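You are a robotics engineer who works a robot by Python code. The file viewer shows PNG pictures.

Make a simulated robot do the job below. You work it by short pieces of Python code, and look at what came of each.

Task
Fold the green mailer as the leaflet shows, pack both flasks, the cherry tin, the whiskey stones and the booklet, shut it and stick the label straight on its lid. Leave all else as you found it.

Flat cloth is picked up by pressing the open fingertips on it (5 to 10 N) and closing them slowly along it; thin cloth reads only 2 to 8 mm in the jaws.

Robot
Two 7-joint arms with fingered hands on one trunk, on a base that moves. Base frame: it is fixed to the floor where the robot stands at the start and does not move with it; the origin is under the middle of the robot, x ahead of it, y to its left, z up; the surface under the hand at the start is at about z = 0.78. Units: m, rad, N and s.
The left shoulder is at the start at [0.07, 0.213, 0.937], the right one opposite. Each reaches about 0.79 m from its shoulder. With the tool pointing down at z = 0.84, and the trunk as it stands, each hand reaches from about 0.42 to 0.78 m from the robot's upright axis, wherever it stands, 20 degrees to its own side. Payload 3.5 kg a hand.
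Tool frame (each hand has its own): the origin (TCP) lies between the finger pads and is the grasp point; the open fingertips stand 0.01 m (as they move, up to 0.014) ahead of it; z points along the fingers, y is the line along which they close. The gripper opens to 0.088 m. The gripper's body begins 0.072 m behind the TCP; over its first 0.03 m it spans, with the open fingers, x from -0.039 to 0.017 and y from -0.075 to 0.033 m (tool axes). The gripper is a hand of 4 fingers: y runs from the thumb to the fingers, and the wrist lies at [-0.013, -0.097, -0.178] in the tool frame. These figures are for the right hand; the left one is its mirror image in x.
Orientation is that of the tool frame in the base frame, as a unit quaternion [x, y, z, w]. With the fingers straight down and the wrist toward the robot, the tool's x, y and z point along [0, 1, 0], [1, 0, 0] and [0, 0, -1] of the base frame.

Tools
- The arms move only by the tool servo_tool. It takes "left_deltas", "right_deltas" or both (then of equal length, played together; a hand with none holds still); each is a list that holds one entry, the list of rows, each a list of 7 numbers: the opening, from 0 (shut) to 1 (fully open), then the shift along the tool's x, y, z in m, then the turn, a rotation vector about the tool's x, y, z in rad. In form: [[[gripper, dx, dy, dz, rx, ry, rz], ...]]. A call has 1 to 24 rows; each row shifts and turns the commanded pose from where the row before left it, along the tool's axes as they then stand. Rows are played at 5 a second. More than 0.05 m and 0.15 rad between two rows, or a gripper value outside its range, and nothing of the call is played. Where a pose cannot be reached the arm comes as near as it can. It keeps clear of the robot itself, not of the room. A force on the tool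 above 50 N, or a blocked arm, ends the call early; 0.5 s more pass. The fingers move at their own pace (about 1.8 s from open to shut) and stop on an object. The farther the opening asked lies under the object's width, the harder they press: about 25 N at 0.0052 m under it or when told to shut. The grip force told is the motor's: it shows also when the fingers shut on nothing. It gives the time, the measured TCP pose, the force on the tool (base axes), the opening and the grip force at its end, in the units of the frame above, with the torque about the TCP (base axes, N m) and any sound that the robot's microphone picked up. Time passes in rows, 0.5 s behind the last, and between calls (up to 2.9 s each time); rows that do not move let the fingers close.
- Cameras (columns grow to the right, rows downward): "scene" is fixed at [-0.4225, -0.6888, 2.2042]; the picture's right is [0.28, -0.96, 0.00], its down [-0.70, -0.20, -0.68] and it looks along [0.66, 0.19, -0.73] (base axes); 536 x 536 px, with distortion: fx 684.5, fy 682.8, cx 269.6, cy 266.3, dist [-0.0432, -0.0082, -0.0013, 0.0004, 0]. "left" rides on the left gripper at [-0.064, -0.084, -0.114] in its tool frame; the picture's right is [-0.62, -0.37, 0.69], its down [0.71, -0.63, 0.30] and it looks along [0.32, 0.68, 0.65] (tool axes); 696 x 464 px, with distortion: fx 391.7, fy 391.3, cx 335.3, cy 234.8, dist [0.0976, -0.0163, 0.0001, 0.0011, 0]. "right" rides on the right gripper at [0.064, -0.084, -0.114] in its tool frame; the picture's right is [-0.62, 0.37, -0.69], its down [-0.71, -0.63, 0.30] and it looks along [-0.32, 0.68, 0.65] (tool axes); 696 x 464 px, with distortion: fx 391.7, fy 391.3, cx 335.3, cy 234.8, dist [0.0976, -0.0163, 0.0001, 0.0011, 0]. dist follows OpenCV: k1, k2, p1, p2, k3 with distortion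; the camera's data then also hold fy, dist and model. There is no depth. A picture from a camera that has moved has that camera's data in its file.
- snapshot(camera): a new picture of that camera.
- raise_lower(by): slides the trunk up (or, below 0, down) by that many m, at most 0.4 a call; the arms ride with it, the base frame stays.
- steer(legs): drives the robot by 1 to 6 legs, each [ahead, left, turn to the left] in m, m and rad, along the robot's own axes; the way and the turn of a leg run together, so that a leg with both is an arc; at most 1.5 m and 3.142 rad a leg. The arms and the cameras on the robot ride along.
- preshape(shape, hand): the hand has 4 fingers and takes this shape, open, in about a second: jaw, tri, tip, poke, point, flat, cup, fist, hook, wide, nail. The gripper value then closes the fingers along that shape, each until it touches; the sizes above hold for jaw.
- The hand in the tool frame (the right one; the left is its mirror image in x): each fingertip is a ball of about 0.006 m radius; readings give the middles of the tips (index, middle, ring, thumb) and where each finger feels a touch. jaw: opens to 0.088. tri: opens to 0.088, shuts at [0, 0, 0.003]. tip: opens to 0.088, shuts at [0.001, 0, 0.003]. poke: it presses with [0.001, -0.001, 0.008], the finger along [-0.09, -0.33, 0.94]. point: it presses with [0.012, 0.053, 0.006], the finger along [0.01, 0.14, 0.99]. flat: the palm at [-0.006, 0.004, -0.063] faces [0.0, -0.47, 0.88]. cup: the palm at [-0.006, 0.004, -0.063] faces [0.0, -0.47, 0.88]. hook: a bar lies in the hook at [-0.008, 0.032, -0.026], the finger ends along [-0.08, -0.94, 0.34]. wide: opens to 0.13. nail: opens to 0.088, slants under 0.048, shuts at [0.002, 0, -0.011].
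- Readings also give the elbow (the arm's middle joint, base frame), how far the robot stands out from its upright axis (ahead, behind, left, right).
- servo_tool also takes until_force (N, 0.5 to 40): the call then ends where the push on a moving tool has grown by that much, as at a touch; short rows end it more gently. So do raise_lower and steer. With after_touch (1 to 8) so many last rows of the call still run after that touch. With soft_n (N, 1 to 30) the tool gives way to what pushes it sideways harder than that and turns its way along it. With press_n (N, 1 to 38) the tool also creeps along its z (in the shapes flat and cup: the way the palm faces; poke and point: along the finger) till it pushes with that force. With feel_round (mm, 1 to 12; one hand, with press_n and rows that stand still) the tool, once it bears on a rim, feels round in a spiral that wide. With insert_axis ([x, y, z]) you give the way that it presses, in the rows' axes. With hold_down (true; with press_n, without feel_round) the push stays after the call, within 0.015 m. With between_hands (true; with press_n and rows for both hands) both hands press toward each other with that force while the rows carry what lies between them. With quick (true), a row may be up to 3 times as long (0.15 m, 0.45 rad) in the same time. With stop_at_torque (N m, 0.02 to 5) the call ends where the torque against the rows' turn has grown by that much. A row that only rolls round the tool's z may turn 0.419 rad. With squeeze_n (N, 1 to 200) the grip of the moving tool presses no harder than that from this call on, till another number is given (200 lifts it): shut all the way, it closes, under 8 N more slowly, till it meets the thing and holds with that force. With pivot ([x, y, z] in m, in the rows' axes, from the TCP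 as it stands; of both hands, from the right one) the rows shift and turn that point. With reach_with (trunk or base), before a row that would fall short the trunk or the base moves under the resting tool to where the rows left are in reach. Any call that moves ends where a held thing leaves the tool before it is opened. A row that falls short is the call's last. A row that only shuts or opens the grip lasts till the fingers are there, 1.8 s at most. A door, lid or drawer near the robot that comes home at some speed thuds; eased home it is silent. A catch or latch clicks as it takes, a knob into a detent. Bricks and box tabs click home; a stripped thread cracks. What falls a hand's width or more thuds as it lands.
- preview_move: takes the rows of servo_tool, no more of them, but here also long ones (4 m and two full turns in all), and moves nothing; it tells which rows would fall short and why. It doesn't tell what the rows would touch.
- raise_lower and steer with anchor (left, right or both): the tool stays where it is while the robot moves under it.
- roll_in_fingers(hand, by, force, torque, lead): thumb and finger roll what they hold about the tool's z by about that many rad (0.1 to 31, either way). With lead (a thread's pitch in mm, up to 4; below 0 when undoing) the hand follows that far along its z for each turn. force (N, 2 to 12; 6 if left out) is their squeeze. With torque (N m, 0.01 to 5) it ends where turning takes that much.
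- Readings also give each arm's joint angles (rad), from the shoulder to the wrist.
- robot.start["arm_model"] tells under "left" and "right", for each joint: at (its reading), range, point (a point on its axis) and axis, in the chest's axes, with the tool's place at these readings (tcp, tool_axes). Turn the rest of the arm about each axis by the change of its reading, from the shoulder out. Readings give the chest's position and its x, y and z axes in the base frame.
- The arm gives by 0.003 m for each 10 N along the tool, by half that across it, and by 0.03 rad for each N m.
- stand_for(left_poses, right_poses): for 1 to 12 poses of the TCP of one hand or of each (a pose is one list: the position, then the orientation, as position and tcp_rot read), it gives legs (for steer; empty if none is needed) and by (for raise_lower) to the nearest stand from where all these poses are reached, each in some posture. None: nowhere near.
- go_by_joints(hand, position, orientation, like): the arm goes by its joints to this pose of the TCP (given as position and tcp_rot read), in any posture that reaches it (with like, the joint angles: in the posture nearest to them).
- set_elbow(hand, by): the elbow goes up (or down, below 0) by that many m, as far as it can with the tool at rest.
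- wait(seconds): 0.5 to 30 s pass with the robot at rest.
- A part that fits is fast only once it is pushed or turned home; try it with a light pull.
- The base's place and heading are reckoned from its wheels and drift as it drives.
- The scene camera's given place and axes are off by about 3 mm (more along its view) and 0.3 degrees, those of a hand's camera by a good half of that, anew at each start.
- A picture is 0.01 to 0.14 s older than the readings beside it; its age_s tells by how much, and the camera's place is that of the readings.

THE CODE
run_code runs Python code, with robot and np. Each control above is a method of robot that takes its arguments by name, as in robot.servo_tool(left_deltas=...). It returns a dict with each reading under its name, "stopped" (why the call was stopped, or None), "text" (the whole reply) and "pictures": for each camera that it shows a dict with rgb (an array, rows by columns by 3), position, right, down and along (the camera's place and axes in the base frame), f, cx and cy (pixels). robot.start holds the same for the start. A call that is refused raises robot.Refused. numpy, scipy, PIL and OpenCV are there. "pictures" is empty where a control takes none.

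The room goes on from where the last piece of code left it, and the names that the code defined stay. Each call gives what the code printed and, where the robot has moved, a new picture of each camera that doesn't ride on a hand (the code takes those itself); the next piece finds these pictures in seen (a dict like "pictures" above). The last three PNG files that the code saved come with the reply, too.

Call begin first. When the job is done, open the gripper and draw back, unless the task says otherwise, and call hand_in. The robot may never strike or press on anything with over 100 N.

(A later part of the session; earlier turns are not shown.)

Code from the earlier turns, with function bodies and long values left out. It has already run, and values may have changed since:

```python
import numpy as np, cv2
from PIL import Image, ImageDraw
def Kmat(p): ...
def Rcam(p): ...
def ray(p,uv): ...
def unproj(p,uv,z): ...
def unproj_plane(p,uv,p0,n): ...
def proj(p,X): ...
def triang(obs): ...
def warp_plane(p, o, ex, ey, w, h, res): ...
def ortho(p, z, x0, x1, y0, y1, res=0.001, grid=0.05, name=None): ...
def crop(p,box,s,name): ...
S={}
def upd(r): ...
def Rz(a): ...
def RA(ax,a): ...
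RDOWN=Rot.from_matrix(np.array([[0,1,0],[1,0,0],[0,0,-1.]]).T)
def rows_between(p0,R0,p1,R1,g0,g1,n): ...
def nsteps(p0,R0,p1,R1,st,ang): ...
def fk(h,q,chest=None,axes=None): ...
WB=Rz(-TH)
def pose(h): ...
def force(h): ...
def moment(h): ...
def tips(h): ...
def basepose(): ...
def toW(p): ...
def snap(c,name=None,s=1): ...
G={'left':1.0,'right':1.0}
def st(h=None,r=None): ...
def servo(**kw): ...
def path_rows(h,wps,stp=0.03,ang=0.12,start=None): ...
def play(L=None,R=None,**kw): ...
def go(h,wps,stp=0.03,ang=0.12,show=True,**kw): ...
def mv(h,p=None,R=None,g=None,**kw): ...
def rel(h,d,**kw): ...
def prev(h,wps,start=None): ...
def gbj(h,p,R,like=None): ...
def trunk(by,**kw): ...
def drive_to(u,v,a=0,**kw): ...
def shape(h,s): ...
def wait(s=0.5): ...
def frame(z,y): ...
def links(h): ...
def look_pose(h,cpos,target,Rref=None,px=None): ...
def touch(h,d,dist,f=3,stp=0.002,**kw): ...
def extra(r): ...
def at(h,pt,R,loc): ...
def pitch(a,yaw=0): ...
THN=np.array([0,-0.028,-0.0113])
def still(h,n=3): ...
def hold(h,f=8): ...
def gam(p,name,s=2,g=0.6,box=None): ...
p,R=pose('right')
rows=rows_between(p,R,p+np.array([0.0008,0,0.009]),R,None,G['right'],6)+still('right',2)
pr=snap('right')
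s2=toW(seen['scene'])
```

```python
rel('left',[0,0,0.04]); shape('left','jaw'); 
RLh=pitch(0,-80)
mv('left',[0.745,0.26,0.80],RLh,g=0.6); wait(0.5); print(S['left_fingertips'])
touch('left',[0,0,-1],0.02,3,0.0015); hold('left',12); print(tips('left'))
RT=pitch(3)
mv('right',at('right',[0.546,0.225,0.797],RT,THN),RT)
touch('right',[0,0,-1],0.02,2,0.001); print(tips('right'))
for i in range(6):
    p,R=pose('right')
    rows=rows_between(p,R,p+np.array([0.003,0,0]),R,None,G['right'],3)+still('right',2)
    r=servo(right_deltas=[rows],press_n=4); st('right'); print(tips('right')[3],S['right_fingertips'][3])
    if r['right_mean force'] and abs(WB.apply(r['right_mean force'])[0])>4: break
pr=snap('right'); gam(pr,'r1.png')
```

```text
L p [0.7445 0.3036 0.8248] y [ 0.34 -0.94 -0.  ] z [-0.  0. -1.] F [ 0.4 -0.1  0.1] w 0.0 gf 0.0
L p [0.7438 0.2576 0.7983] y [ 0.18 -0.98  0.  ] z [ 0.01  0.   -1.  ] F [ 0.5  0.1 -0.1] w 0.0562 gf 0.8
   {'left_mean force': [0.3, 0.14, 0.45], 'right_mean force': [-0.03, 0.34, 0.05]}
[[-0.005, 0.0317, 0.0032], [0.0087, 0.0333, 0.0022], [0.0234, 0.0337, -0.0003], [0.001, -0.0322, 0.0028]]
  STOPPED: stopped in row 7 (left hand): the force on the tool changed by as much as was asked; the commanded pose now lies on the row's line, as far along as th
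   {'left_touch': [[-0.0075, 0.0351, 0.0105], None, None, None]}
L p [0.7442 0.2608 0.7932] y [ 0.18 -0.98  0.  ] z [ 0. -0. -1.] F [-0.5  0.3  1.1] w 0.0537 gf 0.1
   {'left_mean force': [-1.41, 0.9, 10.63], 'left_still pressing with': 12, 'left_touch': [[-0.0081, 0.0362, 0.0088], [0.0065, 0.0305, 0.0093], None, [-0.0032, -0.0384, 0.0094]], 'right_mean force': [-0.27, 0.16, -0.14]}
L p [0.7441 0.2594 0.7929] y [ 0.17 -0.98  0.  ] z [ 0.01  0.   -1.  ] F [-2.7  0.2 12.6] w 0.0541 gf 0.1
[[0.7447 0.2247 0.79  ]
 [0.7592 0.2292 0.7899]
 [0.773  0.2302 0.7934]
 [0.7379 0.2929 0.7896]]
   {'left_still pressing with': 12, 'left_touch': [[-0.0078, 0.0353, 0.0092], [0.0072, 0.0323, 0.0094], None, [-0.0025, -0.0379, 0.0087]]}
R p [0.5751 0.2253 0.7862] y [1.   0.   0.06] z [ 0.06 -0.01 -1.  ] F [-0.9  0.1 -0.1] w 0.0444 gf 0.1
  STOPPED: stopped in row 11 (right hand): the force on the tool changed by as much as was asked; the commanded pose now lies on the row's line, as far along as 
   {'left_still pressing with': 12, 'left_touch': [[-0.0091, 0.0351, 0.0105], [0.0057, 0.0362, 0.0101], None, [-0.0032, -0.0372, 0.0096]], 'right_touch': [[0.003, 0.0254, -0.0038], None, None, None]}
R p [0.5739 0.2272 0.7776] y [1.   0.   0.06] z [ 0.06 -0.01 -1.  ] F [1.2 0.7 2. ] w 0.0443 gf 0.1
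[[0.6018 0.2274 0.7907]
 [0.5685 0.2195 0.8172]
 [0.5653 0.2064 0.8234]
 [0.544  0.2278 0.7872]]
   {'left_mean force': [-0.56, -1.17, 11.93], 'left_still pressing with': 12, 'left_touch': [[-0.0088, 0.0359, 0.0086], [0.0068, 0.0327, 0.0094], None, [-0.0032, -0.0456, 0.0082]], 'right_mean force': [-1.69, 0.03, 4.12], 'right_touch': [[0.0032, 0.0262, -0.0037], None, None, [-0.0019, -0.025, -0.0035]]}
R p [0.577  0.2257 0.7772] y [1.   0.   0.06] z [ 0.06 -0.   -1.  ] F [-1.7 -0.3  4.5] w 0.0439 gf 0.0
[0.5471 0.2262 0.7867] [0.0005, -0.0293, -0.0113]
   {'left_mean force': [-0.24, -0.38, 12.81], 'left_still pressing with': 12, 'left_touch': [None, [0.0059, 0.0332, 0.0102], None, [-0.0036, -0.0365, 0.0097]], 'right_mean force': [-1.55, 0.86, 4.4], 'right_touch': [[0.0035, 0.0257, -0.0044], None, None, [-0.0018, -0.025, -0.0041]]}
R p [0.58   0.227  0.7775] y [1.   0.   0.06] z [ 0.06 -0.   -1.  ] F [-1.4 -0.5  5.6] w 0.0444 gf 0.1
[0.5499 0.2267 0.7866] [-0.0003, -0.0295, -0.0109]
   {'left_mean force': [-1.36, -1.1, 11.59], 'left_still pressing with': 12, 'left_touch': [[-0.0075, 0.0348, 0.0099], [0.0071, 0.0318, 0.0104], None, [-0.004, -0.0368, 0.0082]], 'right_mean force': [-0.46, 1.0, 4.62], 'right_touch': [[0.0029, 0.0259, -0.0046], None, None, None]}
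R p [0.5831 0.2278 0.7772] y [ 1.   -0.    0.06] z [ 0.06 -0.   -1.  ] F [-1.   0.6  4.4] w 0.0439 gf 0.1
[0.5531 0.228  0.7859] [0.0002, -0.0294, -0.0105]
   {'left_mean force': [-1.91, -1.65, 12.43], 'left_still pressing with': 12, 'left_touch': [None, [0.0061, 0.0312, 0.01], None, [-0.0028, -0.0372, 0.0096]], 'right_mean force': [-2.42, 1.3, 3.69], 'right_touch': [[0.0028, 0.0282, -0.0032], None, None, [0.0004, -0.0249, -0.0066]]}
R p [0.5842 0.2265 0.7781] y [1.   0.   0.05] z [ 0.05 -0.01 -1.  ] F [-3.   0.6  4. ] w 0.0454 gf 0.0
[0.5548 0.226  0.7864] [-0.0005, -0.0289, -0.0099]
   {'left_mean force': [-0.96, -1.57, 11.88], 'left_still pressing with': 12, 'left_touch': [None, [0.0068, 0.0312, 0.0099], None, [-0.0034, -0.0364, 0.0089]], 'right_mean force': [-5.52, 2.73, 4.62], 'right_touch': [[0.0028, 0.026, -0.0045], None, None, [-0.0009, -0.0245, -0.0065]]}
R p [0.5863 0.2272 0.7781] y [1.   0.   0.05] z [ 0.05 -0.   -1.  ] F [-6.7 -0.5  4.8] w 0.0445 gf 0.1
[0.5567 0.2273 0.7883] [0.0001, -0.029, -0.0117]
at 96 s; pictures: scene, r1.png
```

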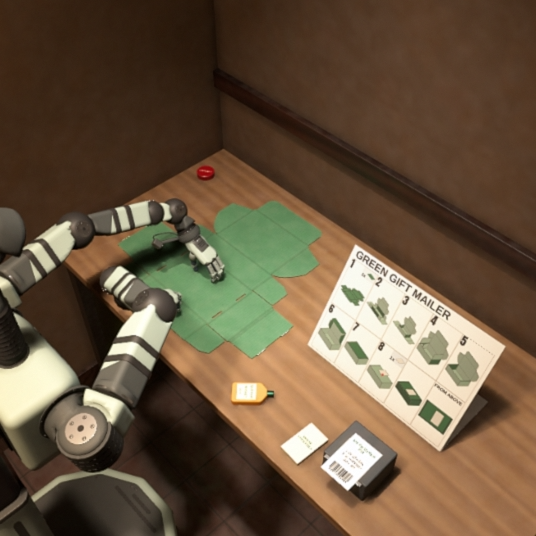

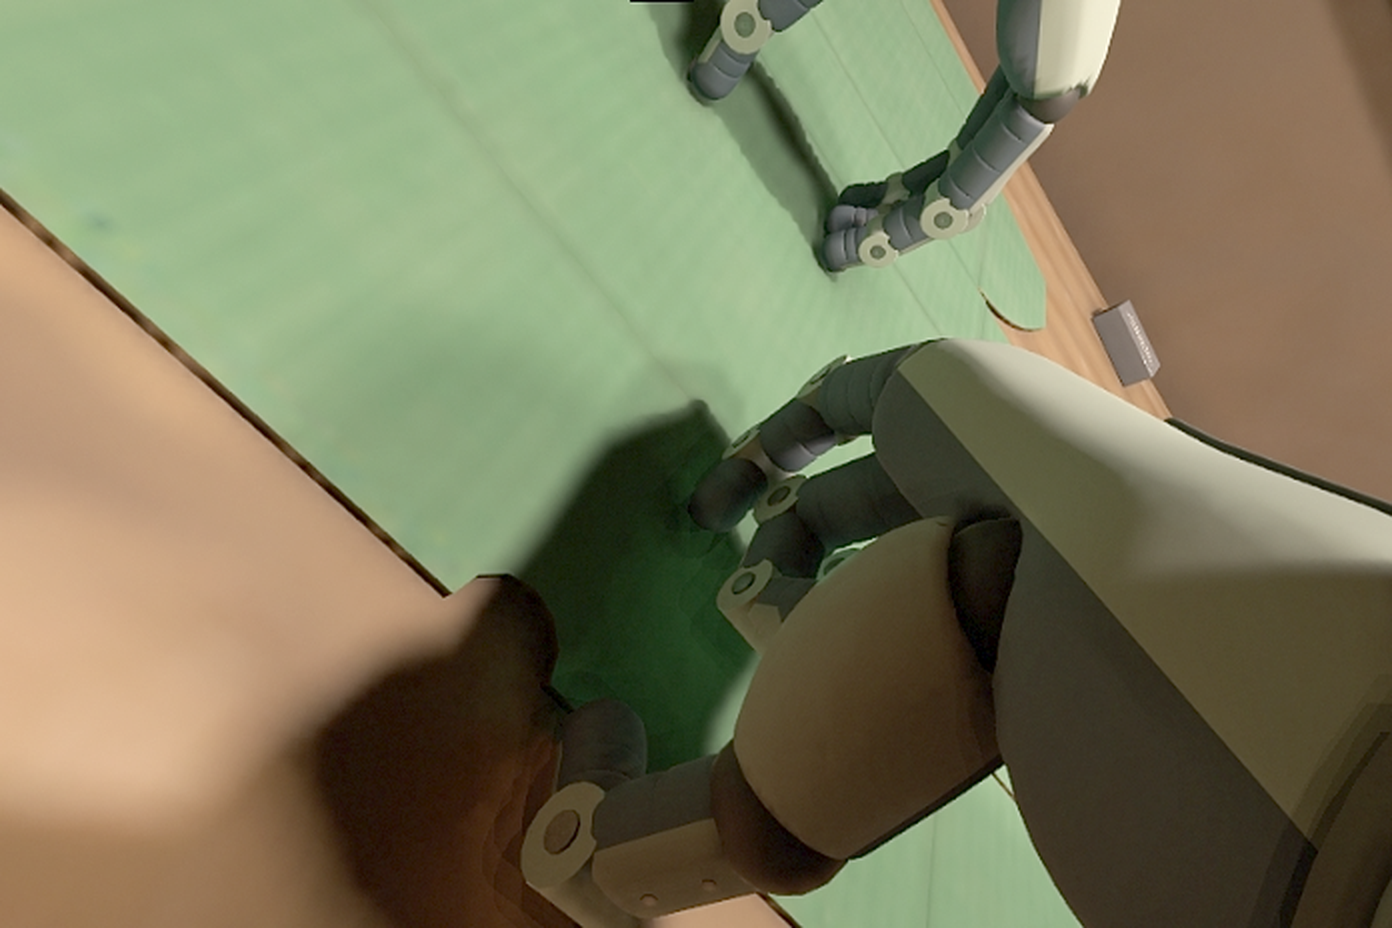

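```python
def extra(r):
    keys=set(robot.start.keys())
    e={k:v for k,v in r.items() if k not in keys and 'joints allow' not in k and not k.startswith('stopped') and 'still pressing' not in k}
    if r.get('stopped'): print('  STOPPED:',r['stopped'][:120])
    out=[]
    for k,v in e.items():
        if k.endswith('mean force'): out.append('%s mF %s'%(k[0].upper(),np.round(WB.apply(v),2)))
        elif k.endswith('_touch'):
            h=k.split('_')[0]; p,R=pose(h)
            out.append('%s touch '%k[0].upper()+' '.join('%s%s'%('IMRT'[i],np.round(p+R.apply(t),3)) for i,t in enumerate(v) if t is not None))
        else: out.append('%s: %s'%(k,v))
    if out: print('   '+' | '.join(out))
for i in range(3):
    p,R=pose('right')
    rows=rows_between(p,R,p+np.array([0.0005,0,0.002]),R,None,G['right'],4)+still('right',3)
    r=servo(right_deltas=[rows]); st('right')
pr=snap('right'); gam(pr,'r1.png')
```

```text
L mF [ 0.69 -1.25 11.67] | L touch I[0.743 0.222 0.784] M[0.758 0.228 0.784] T[0.735 0.294 0.783] | R mF [-6.31 -0.2   0.53] | R touch T[0.563 0.226 0.782]
R p [0.5872 0.2281 0.7787] y [1.   0.   0.05] z [ 0.05 -0.   -1.  ] F [-5.9  0.4  0.2] w 0.0435 gf 0.1
   L mF [ 1.3   0.52 12.77] | L touch M[0.759 0.23  0.783] T[0.737 0.297 0.782] | R mF [-5.3  -0.8  -0.27] | R touch T[0.563 0.226 0.784]
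R p [0.5881 0.2278 0.7807] y [1.   0.   0.05] z [ 0.05 -0.01 -1.  ] F [-4.1 -1.9  0.1] w 0.0438 gf 0.0
   L mF [ 0.84  1.54 12.06] | L touch M[0.757 0.229 0.781] T[0.735 0.296 0.783] | R mF [-4.84 -1.55 -1.04] | R touch T[0.564 0.223 0.785]
R p [0.5885 0.2268 0.7818] y [1.   0.   0.05] z [ 0.05 -0.01 -1.  ] F [-4.6 -1.5 -0.8] w 0.0438 gf 0.1
at 101 s; pictures: scene, r1.png
```

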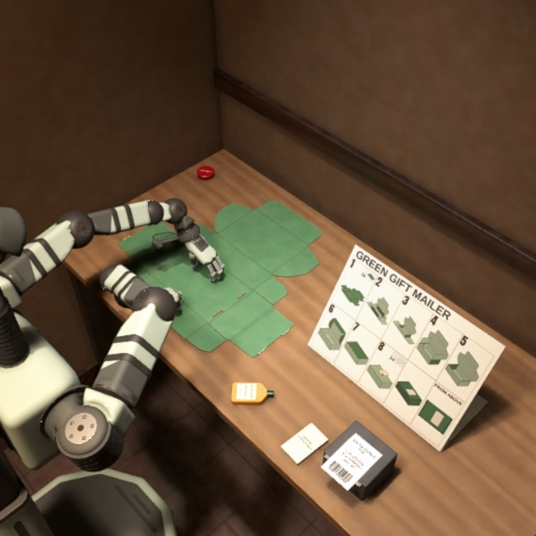

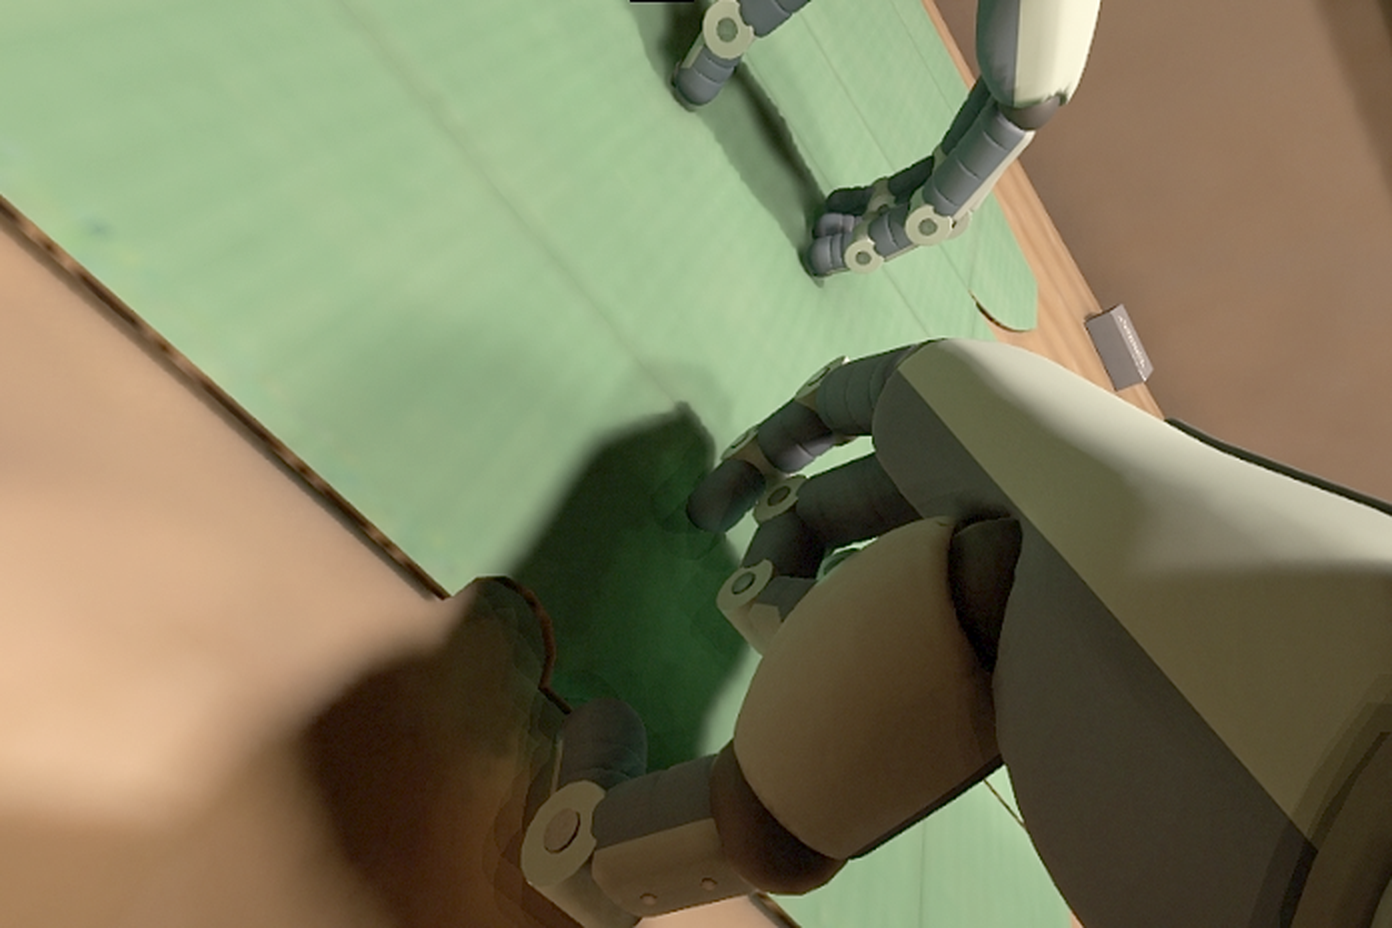

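```python
def arc_pts(p,hinge,axis,a,n):
    return [np.array(hinge)+RA(axis,a*(i+1)/n).apply(np.array(p)-np.array(hinge)) for i in range(n)]
def arc_point(h,loc,hinge,axis,a,n,turn=0.0,tail=2,**kw):
    # carry tool point loc about the hinge by a degrees; the tool turns by turn*a
    p,R=pose(h); c=p+R.apply(loc); wps=[]
    for i,q in enumerate(arc_pts(c,hinge,axis,a,n)):
        Ri=RA(axis,turn*a*(i+1)/n)*R; wps.append((q-Ri.apply(loc),Ri,None,1))
    rows=path_rows(h,wps)+still(h,tail)
    r=play(**{h[0].upper():rows},**kw); st(h); return r
CT=np.array([0,-0.0245,-0.0065])
HF=np.array([0.640,0.227,0.782])
for i in range(3):
    arc_point('right',CT,HF,[0,1,0],8,6,tail=3)
pr=snap('right'); gam(pr,'r1.png')
```

```text
L mF [ 0.6   0.1  12.85] | L touch M[0.757 0.23  0.782] T[0.736 0.295 0.783] | R mF [-0.21 -0.14 -0.31]
R p [0.5937 0.2279 0.7938] y [1.   0.   0.06] z [ 0.06 -0.01 -1.  ] F [ 0.4 -0.3  0.2] w 0.0438 gf 0.1
   L mF [ 0.98 -1.05 11.64] | L touch M[0.758 0.231 0.782] T[0.737 0.295 0.783] | R mF [-0.07  0.27 -0.19]
R p [0.5948 0.2269 0.8035] y [1.   0.   0.06] z [ 0.06 -0.01 -1.  ] F [ 1.2  0.5 -0.2] w 0.0438 gf 0.1
   L mF [ 0.35  0.43 11.96] | L touch M[0.758 0.229 0.783] T[0.737 0.297 0.784] | R mF [-0.29  0.02 -0.09]
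R p [0.6005 0.2271 0.8138] y [1.   0.   0.06] z [ 0.06 -0.01 -1.  ] F [-0.3  0.4 -0.1] w 0.0438 gf 0.0
at 107 s; pictures: scene, r1.png
```

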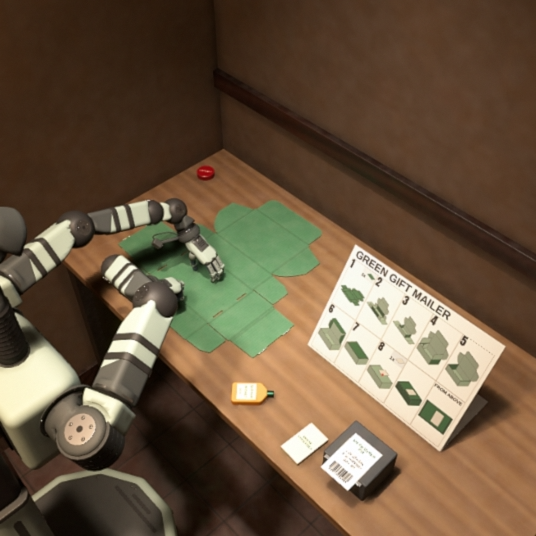

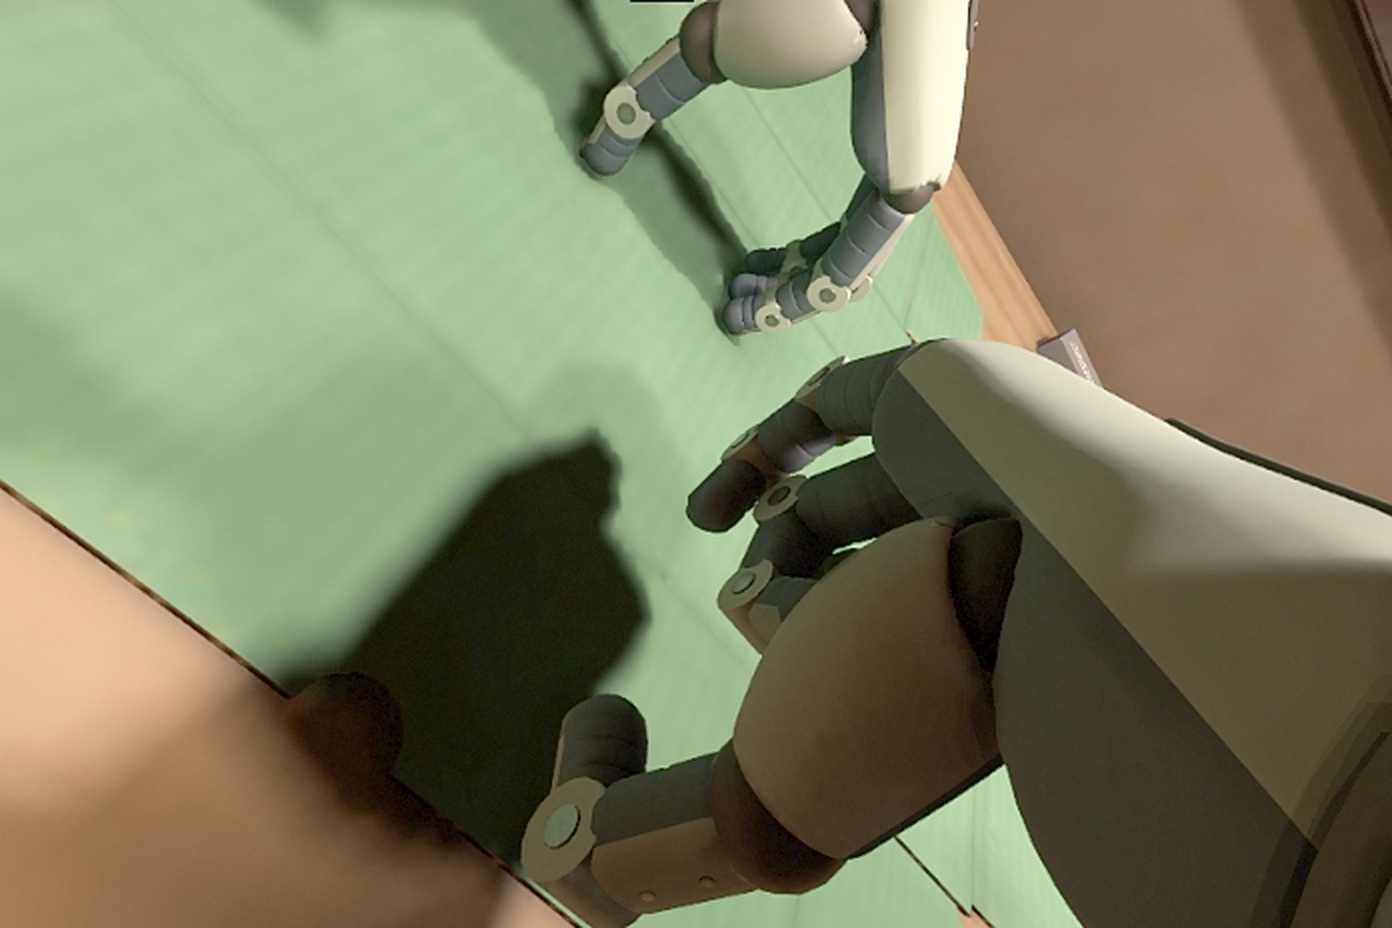

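```python
mv('right',[0.52,0.12,0.90],RDOWN)
p,R=pose('left')
print(prev('left',[(p+np.array([-0.105,0.02,0]),R)]))
rows=rows_between(p,R,p+np.array([-0.105,0.015,0]),R,None,G['left'],20)+still('left',3)
r=servo(left_deltas=[rows],press_n=8,hold_down=True); st(); print(S['stands out'])
def sview(name='s.png',z=0.7825,box=(0.40,1.2,-0.2,0.7),res=0.0008):
    s=snap('scene'); ortho(s,z,*box,res=res,name=name); return s
sview()
pr=snap('right'); ortho(pr,0.7825,0.42,0.95,-0.05,0.45,res=0.0005,name='a.png')
```

```text
L touch M[0.758 0.229 0.783] T[0.738 0.296 0.782]
R p [0.5199 0.1202 0.9   ] y [1. 0. 0.] z [ 0.    0.01 -1.  ] F [0.1 0.4 0.8] w 0.0438 gf 0.1
every row is in reach
left fingertips at the last pose, as now bent (base frame): [[0.676, -0.11, 0.783], [0.689, -0.116, 0.783], [0.702, -0.121, 0.786], [0.704, -0.051, 0.783]]
   L mF [ 3.07 -0.87  7.56] | L touch M[0.654 0.242 0.782] T[0.632 0.309 0.781] | R mF [ 0.32 -0.13 -0.21]
L p [0.6422 0.2729 0.7921] y [ 0.17 -0.99  0.  ] z [ 0.01 -0.   -1.  ] F [ 3.5 -0.4  9. ] w 0.0531 gf 0.0
R p [0.5216 0.1196 0.8984] y [1. 0. 0.] z [ 0.  0. -1.] F [-0.9 -0.1  0.2] w 0.0438 gf 0.1
[0.582, 0.265, 0.424, 0.271]
at 114 s; pictures: scene, s.png, a.png
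```

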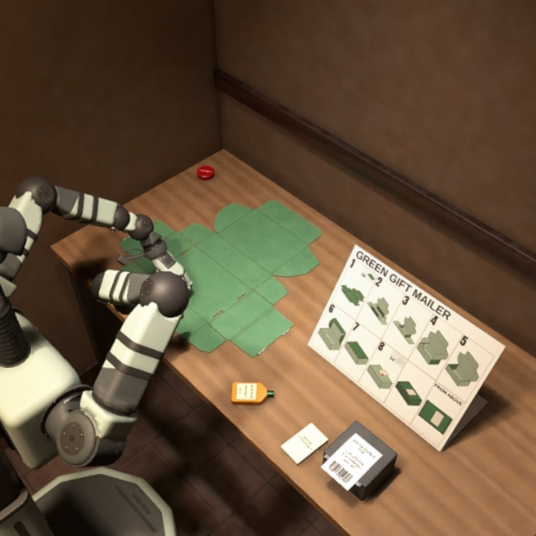

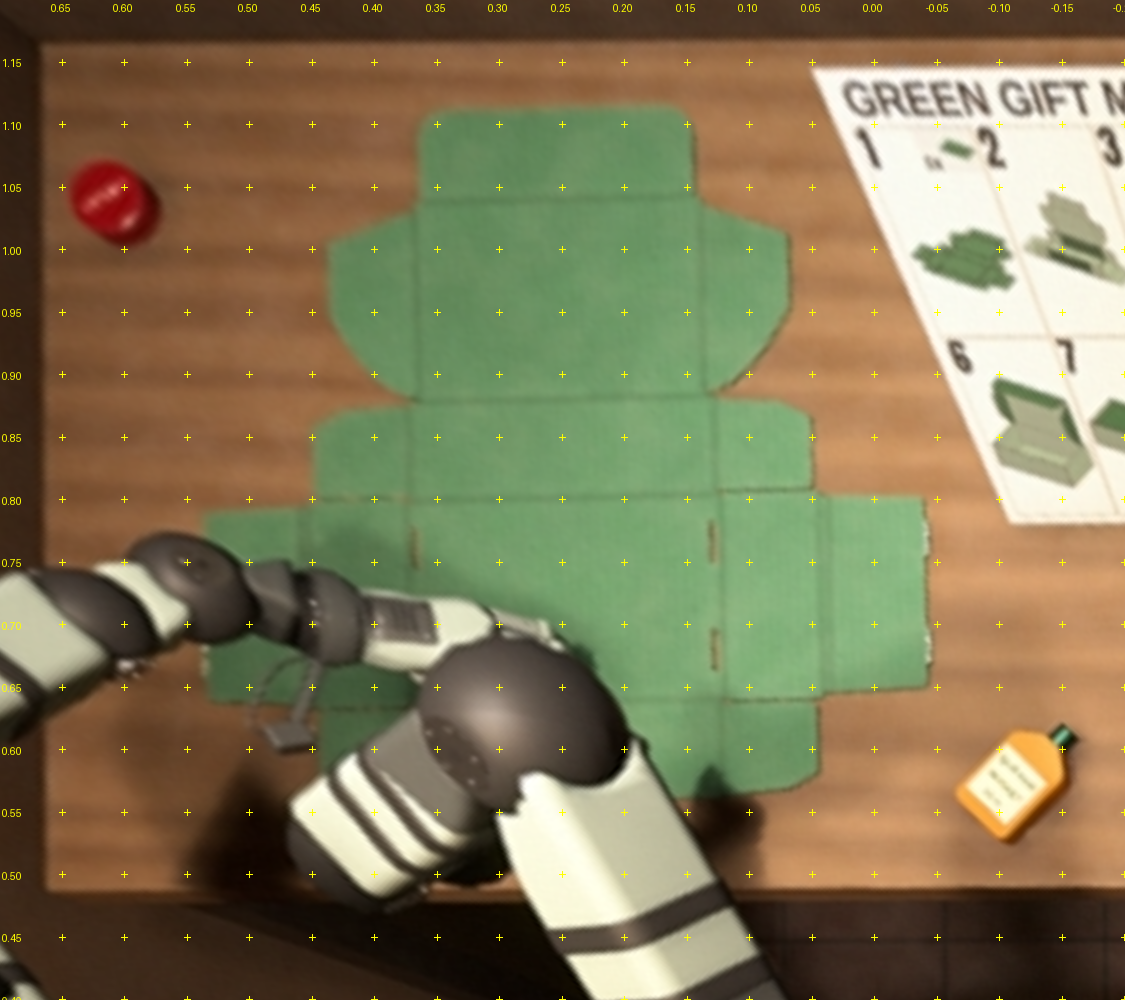

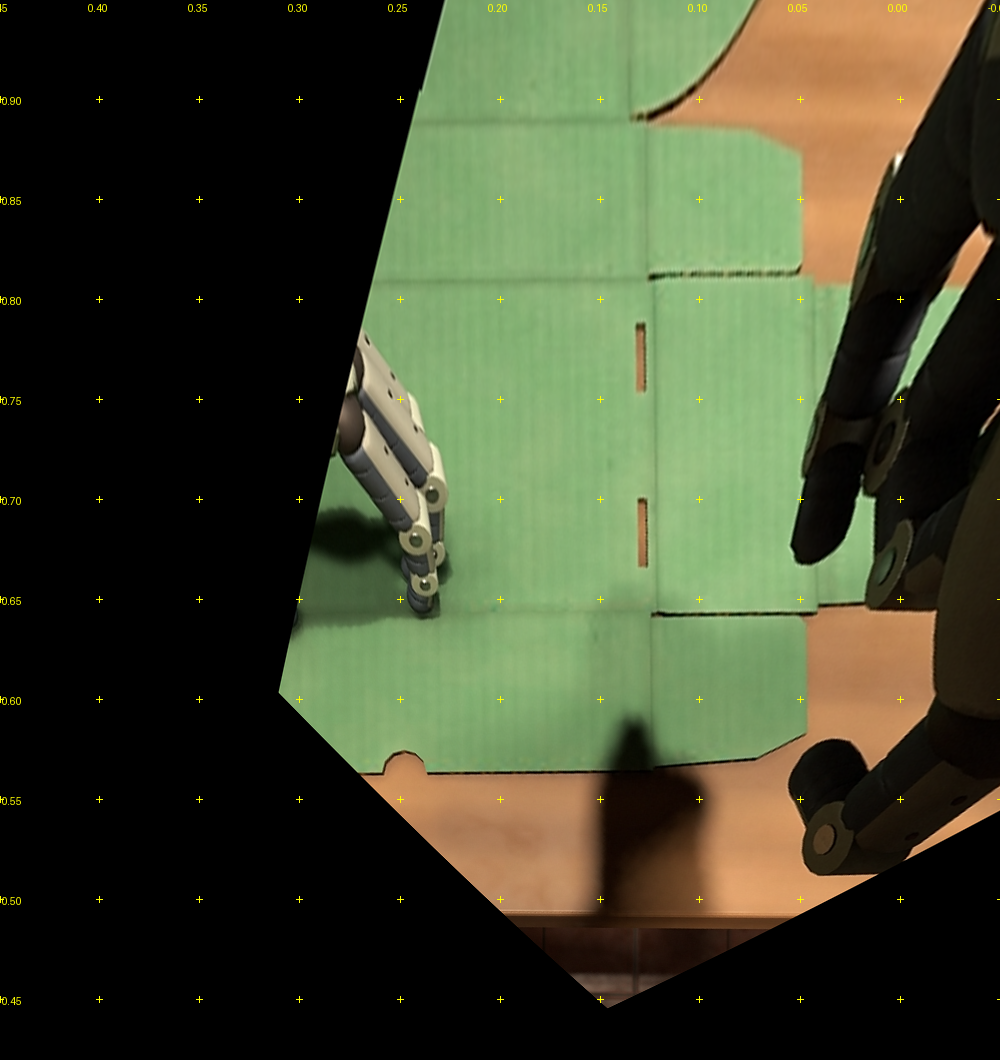

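```python
rel('left',[0,0,0.06]); shape('left','flat'); wait(0.5); print(S['left_fingertips'])
ft=np.array(S['left_fingertips']); FL=ft[:3].mean(0)
RLh=pitch(5,-45)
tp=at('left',[0.76,0.25,0.83],RLh,FL); print(tp,prev('left',[(tp,RLh),(tp+[0,0,-0.04],RLh),(tp+[-0.11,0,-0.04],RLh)]))
mv('left',tp,RLh); print(tips('left'))
pr=snap('right','r1.png',2)
```

```text
L p [0.6398 0.2751 0.8488] y [ 0.18 -0.98 -0.  ] z [ 0.  0. -1.] F [-1.   0.2 -0.4] w 0.0526 gf 0.0
   L mF [-0.24  0.08 -0.25] | R mF [0.2  0.2  0.47]
[[-0.01, 0.0786, -0.018], [0.0086, 0.0897, -0.0157], [0.0288, 0.0817, -0.0198], [-0.0338, 0.0479, -0.0393]]
[0.6959 0.3011 0.805 ] every row is in reach
left fingertips at the last pose, as now bent (base frame): [[0.667, -0.115, 0.788], [0.688, -0.12, 0.787], [0.704, -0.109, 0.791], [0.635, -0.09, 0.808]]
L p [0.6968 0.3017 0.8048] y [ 0.71 -0.7   0.09] z [ 0.06 -0.06 -1.  ] F [0.9 0.1 0.1] w 0.0 gf 0.0
[[0.7441 0.2405 0.8295]
 [0.763  0.2479 0.8268]
 [0.7736 0.2659 0.8316]
 [0.7044 0.2465 0.8481]]
at 118 s; pictures: scene, r1.png
```

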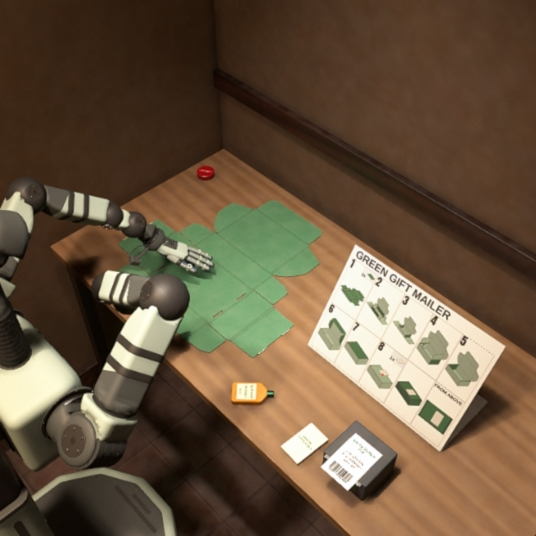

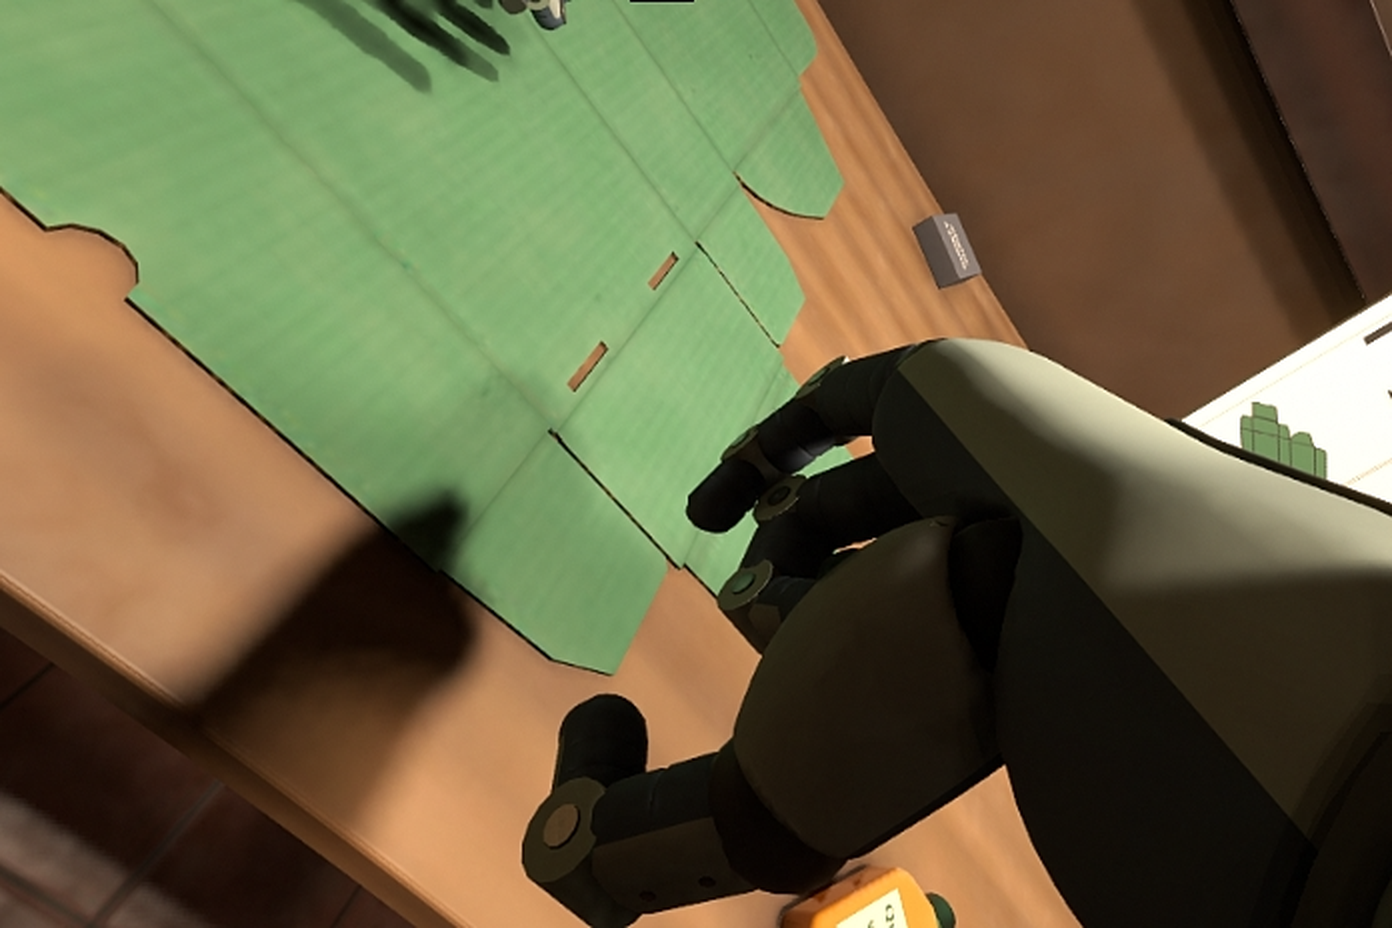

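```python
rel('left',[0,0,-0.03]); touch('left',[0,0,-1],0.025,2,0.0015); hold('left',6); print(tips('left'))
def drag(h,d,yaw=0,f=6,n=None,loc=None,**kw):
    p,R=pose(h); loc=np.zeros(3) if loc is None else loc; c=p+R.apply(loc); d=np.array([d[0],d[1],0.])
    n=n or int(max(4,np.ceil(np.linalg.norm(d)/0.006),np.ceil(abs(yaw)/2)))
    wps=[(c+d*(i+1)/n-(Rz(yaw*(i+1)/n)*R).apply(loc),Rz(yaw*(i+1)/n)*R,None,1) for i in range(n)]
    r=play(**{h[0].upper():path_rows(h,wps)+still(h,3)},press_n=f,hold_down=True,**kw); st(h); return r
drag('left',[-0.03,0.005]); print(tips('left'))
pr=snap('right'); ortho(pr,0.7825,0.42,0.95,-0.05,0.45,res=0.0005,name='a.png')
```

```text
L p [0.6978 0.2997 0.7736] y [ 0.7  -0.7   0.09] z [ 0.06 -0.06 -1.  ] F [ 0.1  0.5 -0.8] w 0.0 gf 0.0
  STOPPED: stopped in row 8 (left hand): the force on the tool changed by as much as was asked; the commanded pose now lies on the 
   L touch M[0.763 0.245 0.784]
L p [0.6955 0.3003 0.765 ] y [ 0.7  -0.71  0.09] z [ 0.06 -0.06 -1.  ] F [-0.4  0.6  0.9] w 0.0 gf 0.0
   L mF [ 0.67 -0.33  3.19] | L touch I[0.743 0.24  0.784] M[0.764 0.246 0.783] | R mF [ 0.03 -0.15  0.06]
L p [0.6957 0.3022 0.7595] y [ 0.7  -0.71  0.1 ] z [ 0.08 -0.07 -0.99] F [ 1.2 -1.   5.3] w 0.0 gf 0.1
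[[0.7441 0.2391 0.7873]
 [0.7643 0.2467 0.788 ]
 [0.771  0.2652 0.7888]
 [0.7023 0.2473 0.8034]]
   L mF [ 1.89 -0.22  5.01] | L touch M[0.733 0.251 0.784] | R mF [ 0.02  0.05 -0.13]
L p [0.6661 0.3059 0.7614] y [ 0.7  -0.7   0.11] z [ 0.08 -0.07 -0.99] F [1.7 0.8 5.4] w 0.0807 gf 0.2
[[0.7148 0.2434 0.7906]
 [0.7339 0.2512 0.7871]
 [0.7419 0.2697 0.7906]
 [0.6729 0.2512 0.8055]]
at 124 s; pictures: scene, a.png
```

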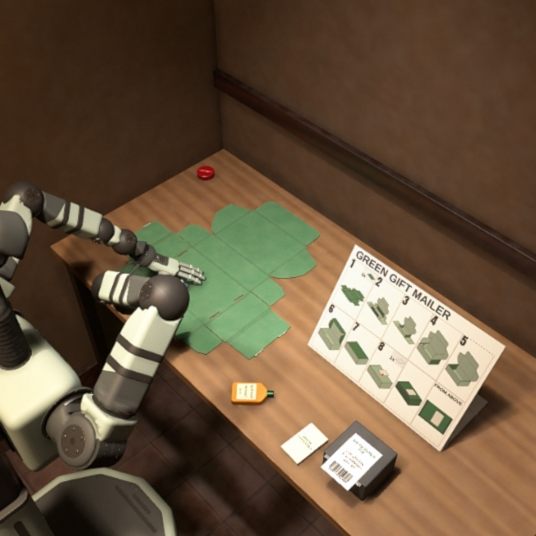

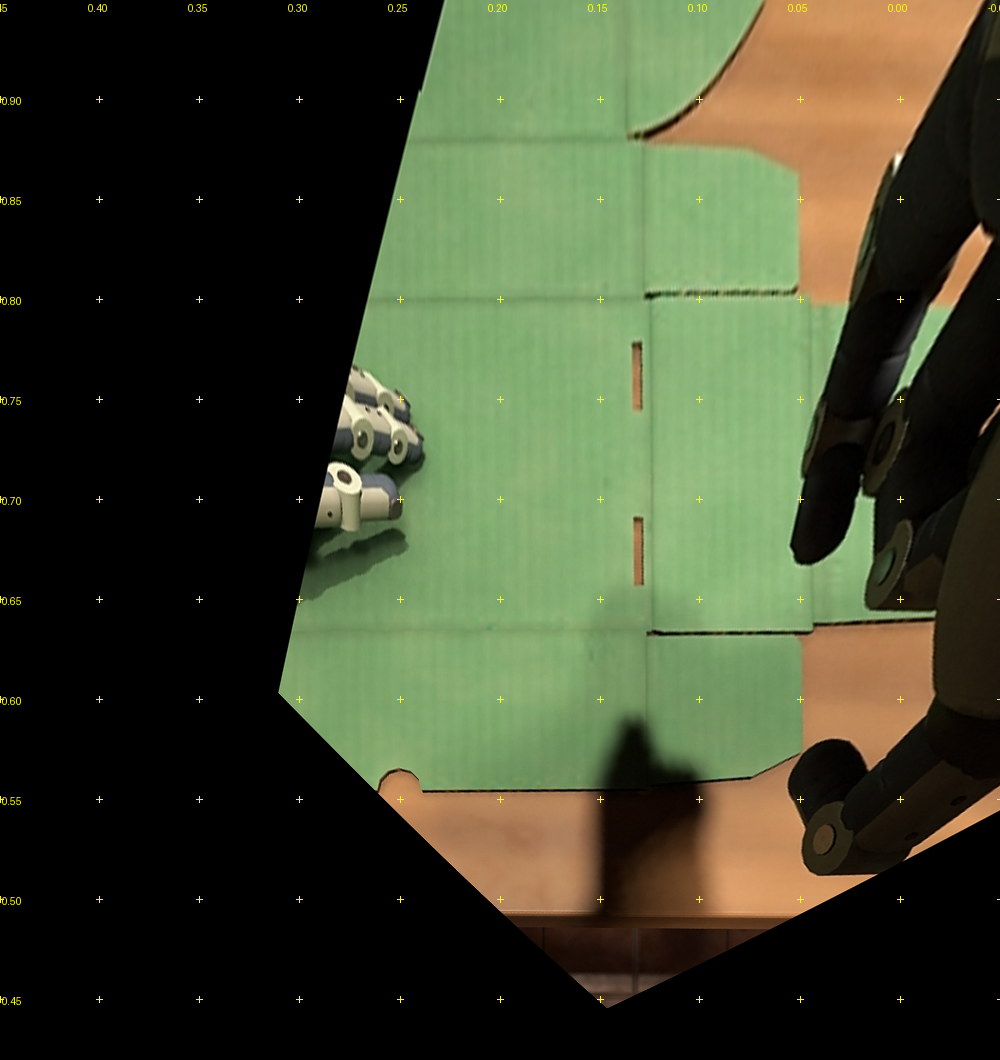

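```python
rel('left',[0,0,0.08]); shape('left','nail'); G['left']=0.5
IN=np.array([0,0.028,-0.0113]); RI=pitch(-7)
pL=at('left',[0.815,0.49,0.85],RI,IN); pR=at('right',[0.818,0.008,0.85],RI,IN)
print(prev('left',[(pL,RI),(pL+[0,0,-0.06],RI),(pL+[-0.13,0,-0.06],RI)]))
print(prev('right',[(pR,RI),(pR+[0,0,-0.06],RI),(pR+[-0.13,0,-0.06],RI)]))
play(L=path_rows('left',[(pL,RI)]),R=path_rows('right',[(pR,RI)])); st(); print(S['stands out'])
play(L=path_rows('left',[(pL+[0,0,-0.05],RI)]),R=path_rows('right',[(pR+[0,0,-0.05],RI)])); st()
pr=snap('right'); ortho(pr,0.7825,0.65,1.1,-0.2,0.25,res=0.0005,name='a.png')
pl=snap('left'); ortho(pl,0.7825,0.65,1.1,0.25,0.7,res=0.0005,name='b.png')
print(tips('left')[0],tips('right')[0])
```

```text
L p [0.6655 0.3066 0.8393] y [ 0.7  -0.7   0.08] z [ 0.06 -0.06 -1.  ] F [-0.7  0.8 -1.4] w 0.0807 gf 0.0
every row is in reach
left fingertips at the last pose, as now bent (base frame): [[0.856, 0.063, 0.773], [0.819, 0.095, 0.82], [0.824, 0.108, 0.826], [0.77, 0.114, 0.785]]
every row is in reach
right fingertips at the last pose, as now bent (base frame): [[0.595, -0.343, 0.789], [0.568, -0.336, 0.822], [0.559, -0.346, 0.829], [0.548, -0.315, 0.798]]
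L p [0.7846 0.4903 0.8385] y [ 0.99 -0.   -0.12] z [-0.12 -0.   -0.99] F [0.5 0.6 0.5] w 0.0432 gf 0.0
R p [0.7882 0.0054 0.8419] y [ 0.99 -0.01 -0.12] z [-0.12 -0.   -0.99] F [-0.5 -0.1 -0.6] w 0.0438 gf 0.0
[0.747, 0.265, 0.462, 0.275]
L p [0.7867 0.4907 0.7933] y [ 0.99  0.   -0.13] z [-0.13  0.   -0.99] F [ 0.2  0.  -0.3] w 0.0432 gf 0.0
R p [0.7892 0.0078 0.7891] y [ 0.99  0.01 -0.12] z [-0.12  0.01 -0.99] F [-0.9 -0.5  0.3] w 0.0438 gf 0.1
[0.8164 0.4908 0.8009] [0.8178 0.0078 0.7956]
at 131 s; pictures: scene, a.png, b.png
```

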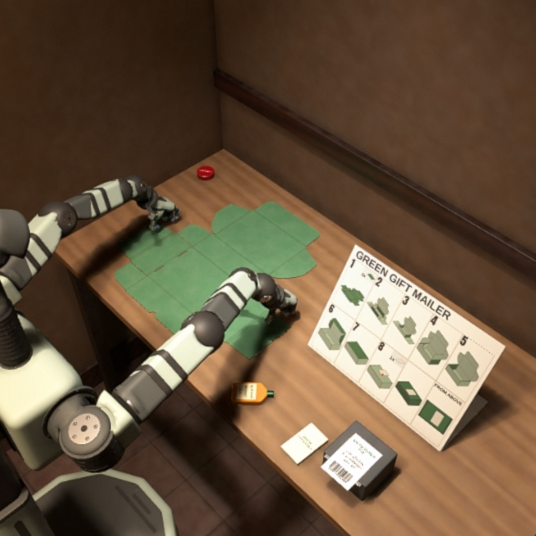

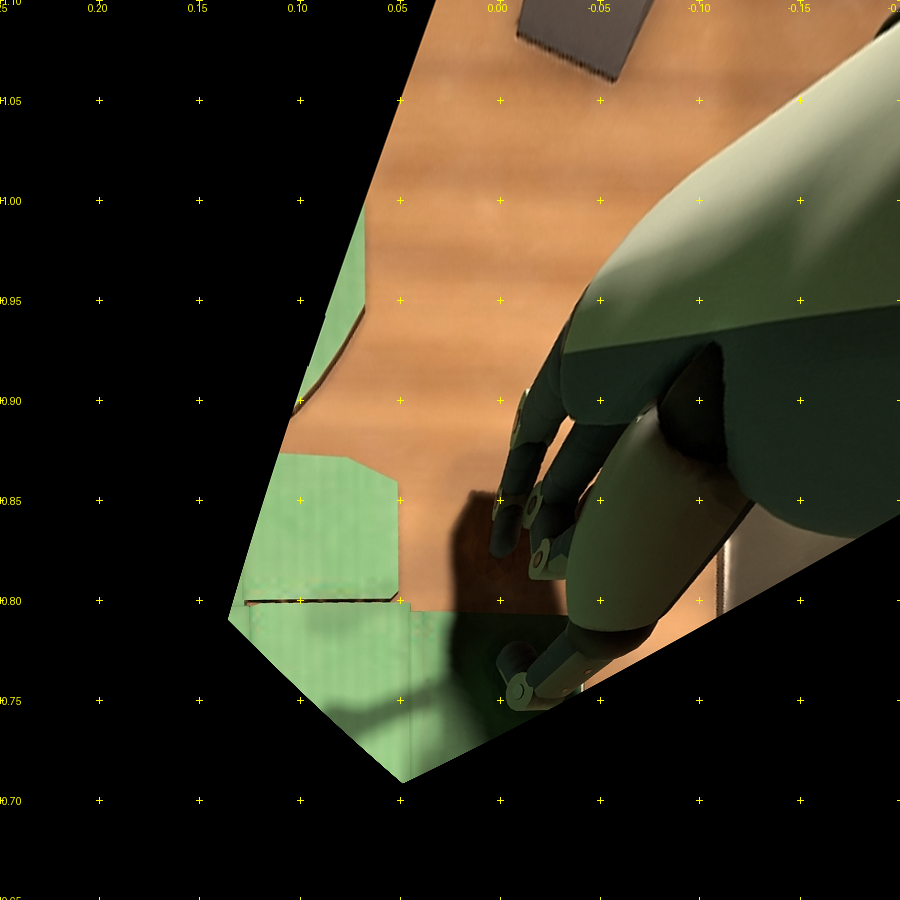

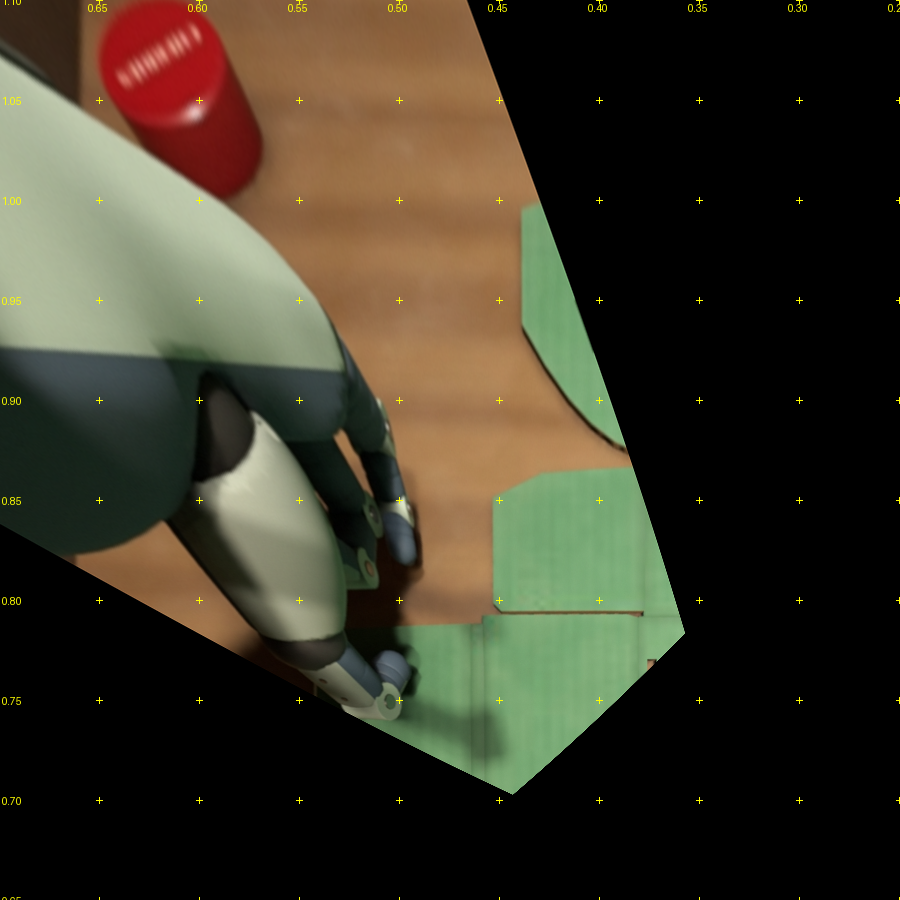

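```python
touch('left',[0,0,-1],0.02,2,0.001); touch('right',[0,0,-1],0.02,2,0.001)
def both_rel(dL,dR,n,tail=2,**kw):
    L=path_rows('left',[(pose('left')[0]+np.array(dL),None,None,n)])+still('left',tail)
    R=path_rows('right',[(pose('right')[0]+np.array(dR),None,None,n)])+still('right',tail)
    r=play(L=L,R=R,**kw); st(); return r
both_rel([0.765-tips('left')[0][0],0,0],[0.765-tips('right')[0][0],0,0],14,press_n=2.5)
print(tips('left')[0],tips('right')[0])
pr=snap('right'); ortho(pr,0.7825,0.6,1.05,-0.2,0.25,res=0.0006,name='a.png')
pl=snap('left'); ortho(pl,0.7825,0.6,1.05,0.25,0.7,res=0.0006,name='b.png')
```

```text
STOPPED: stopped in row 17 (left hand): the force on the tool changed by as much as was asked; the commanded pose now lies on the
   L touch I[0.814 0.487 0.78 ]
L p [0.7878 0.4899 0.779 ] y [ 0.99  0.   -0.12] z [-0.12  0.   -0.99] F [-0.6 -0.4  1.4] w 0.0432 gf 0.1
  STOPPED: stopped in row 12 (right hand): the force on the tool changed by as much as was asked; the commanded pose now lies on th
   L touch I[0.814 0.487 0.78 ] | R touch I[0.816 0.011 0.78 ]
R p [0.789 0.008 0.779] y [ 0.99  0.01 -0.12] z [-0.12  0.01 -0.99] F [ 0.6 -0.9  0. ] w 0.0436 gf 0.0
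   L mF [0.72 0.14 2.06] | L touch I[0.758 0.487 0.78 ] | R mF [ 0.57 -0.2   1.49] | R touch I[0.761 0.009 0.782]
L p [0.7337 0.4887 0.7798] y [ 0.99  0.   -0.12] z [-0.12  0.   -0.99] F [0.  0.7 1.9] w 0.0427 gf 0.1
R p [0.7359 0.0062 0.7788] y [ 0.99  0.01 -0.12] z [-0.12  0.   -0.99] F [-0.1  0.1  2.1] w 0.0436 gf 0.2
[0.7615 0.4881 0.7868] [0.764 0.006 0.787]
at 142 s; pictures: scene, a.png, b.png
```

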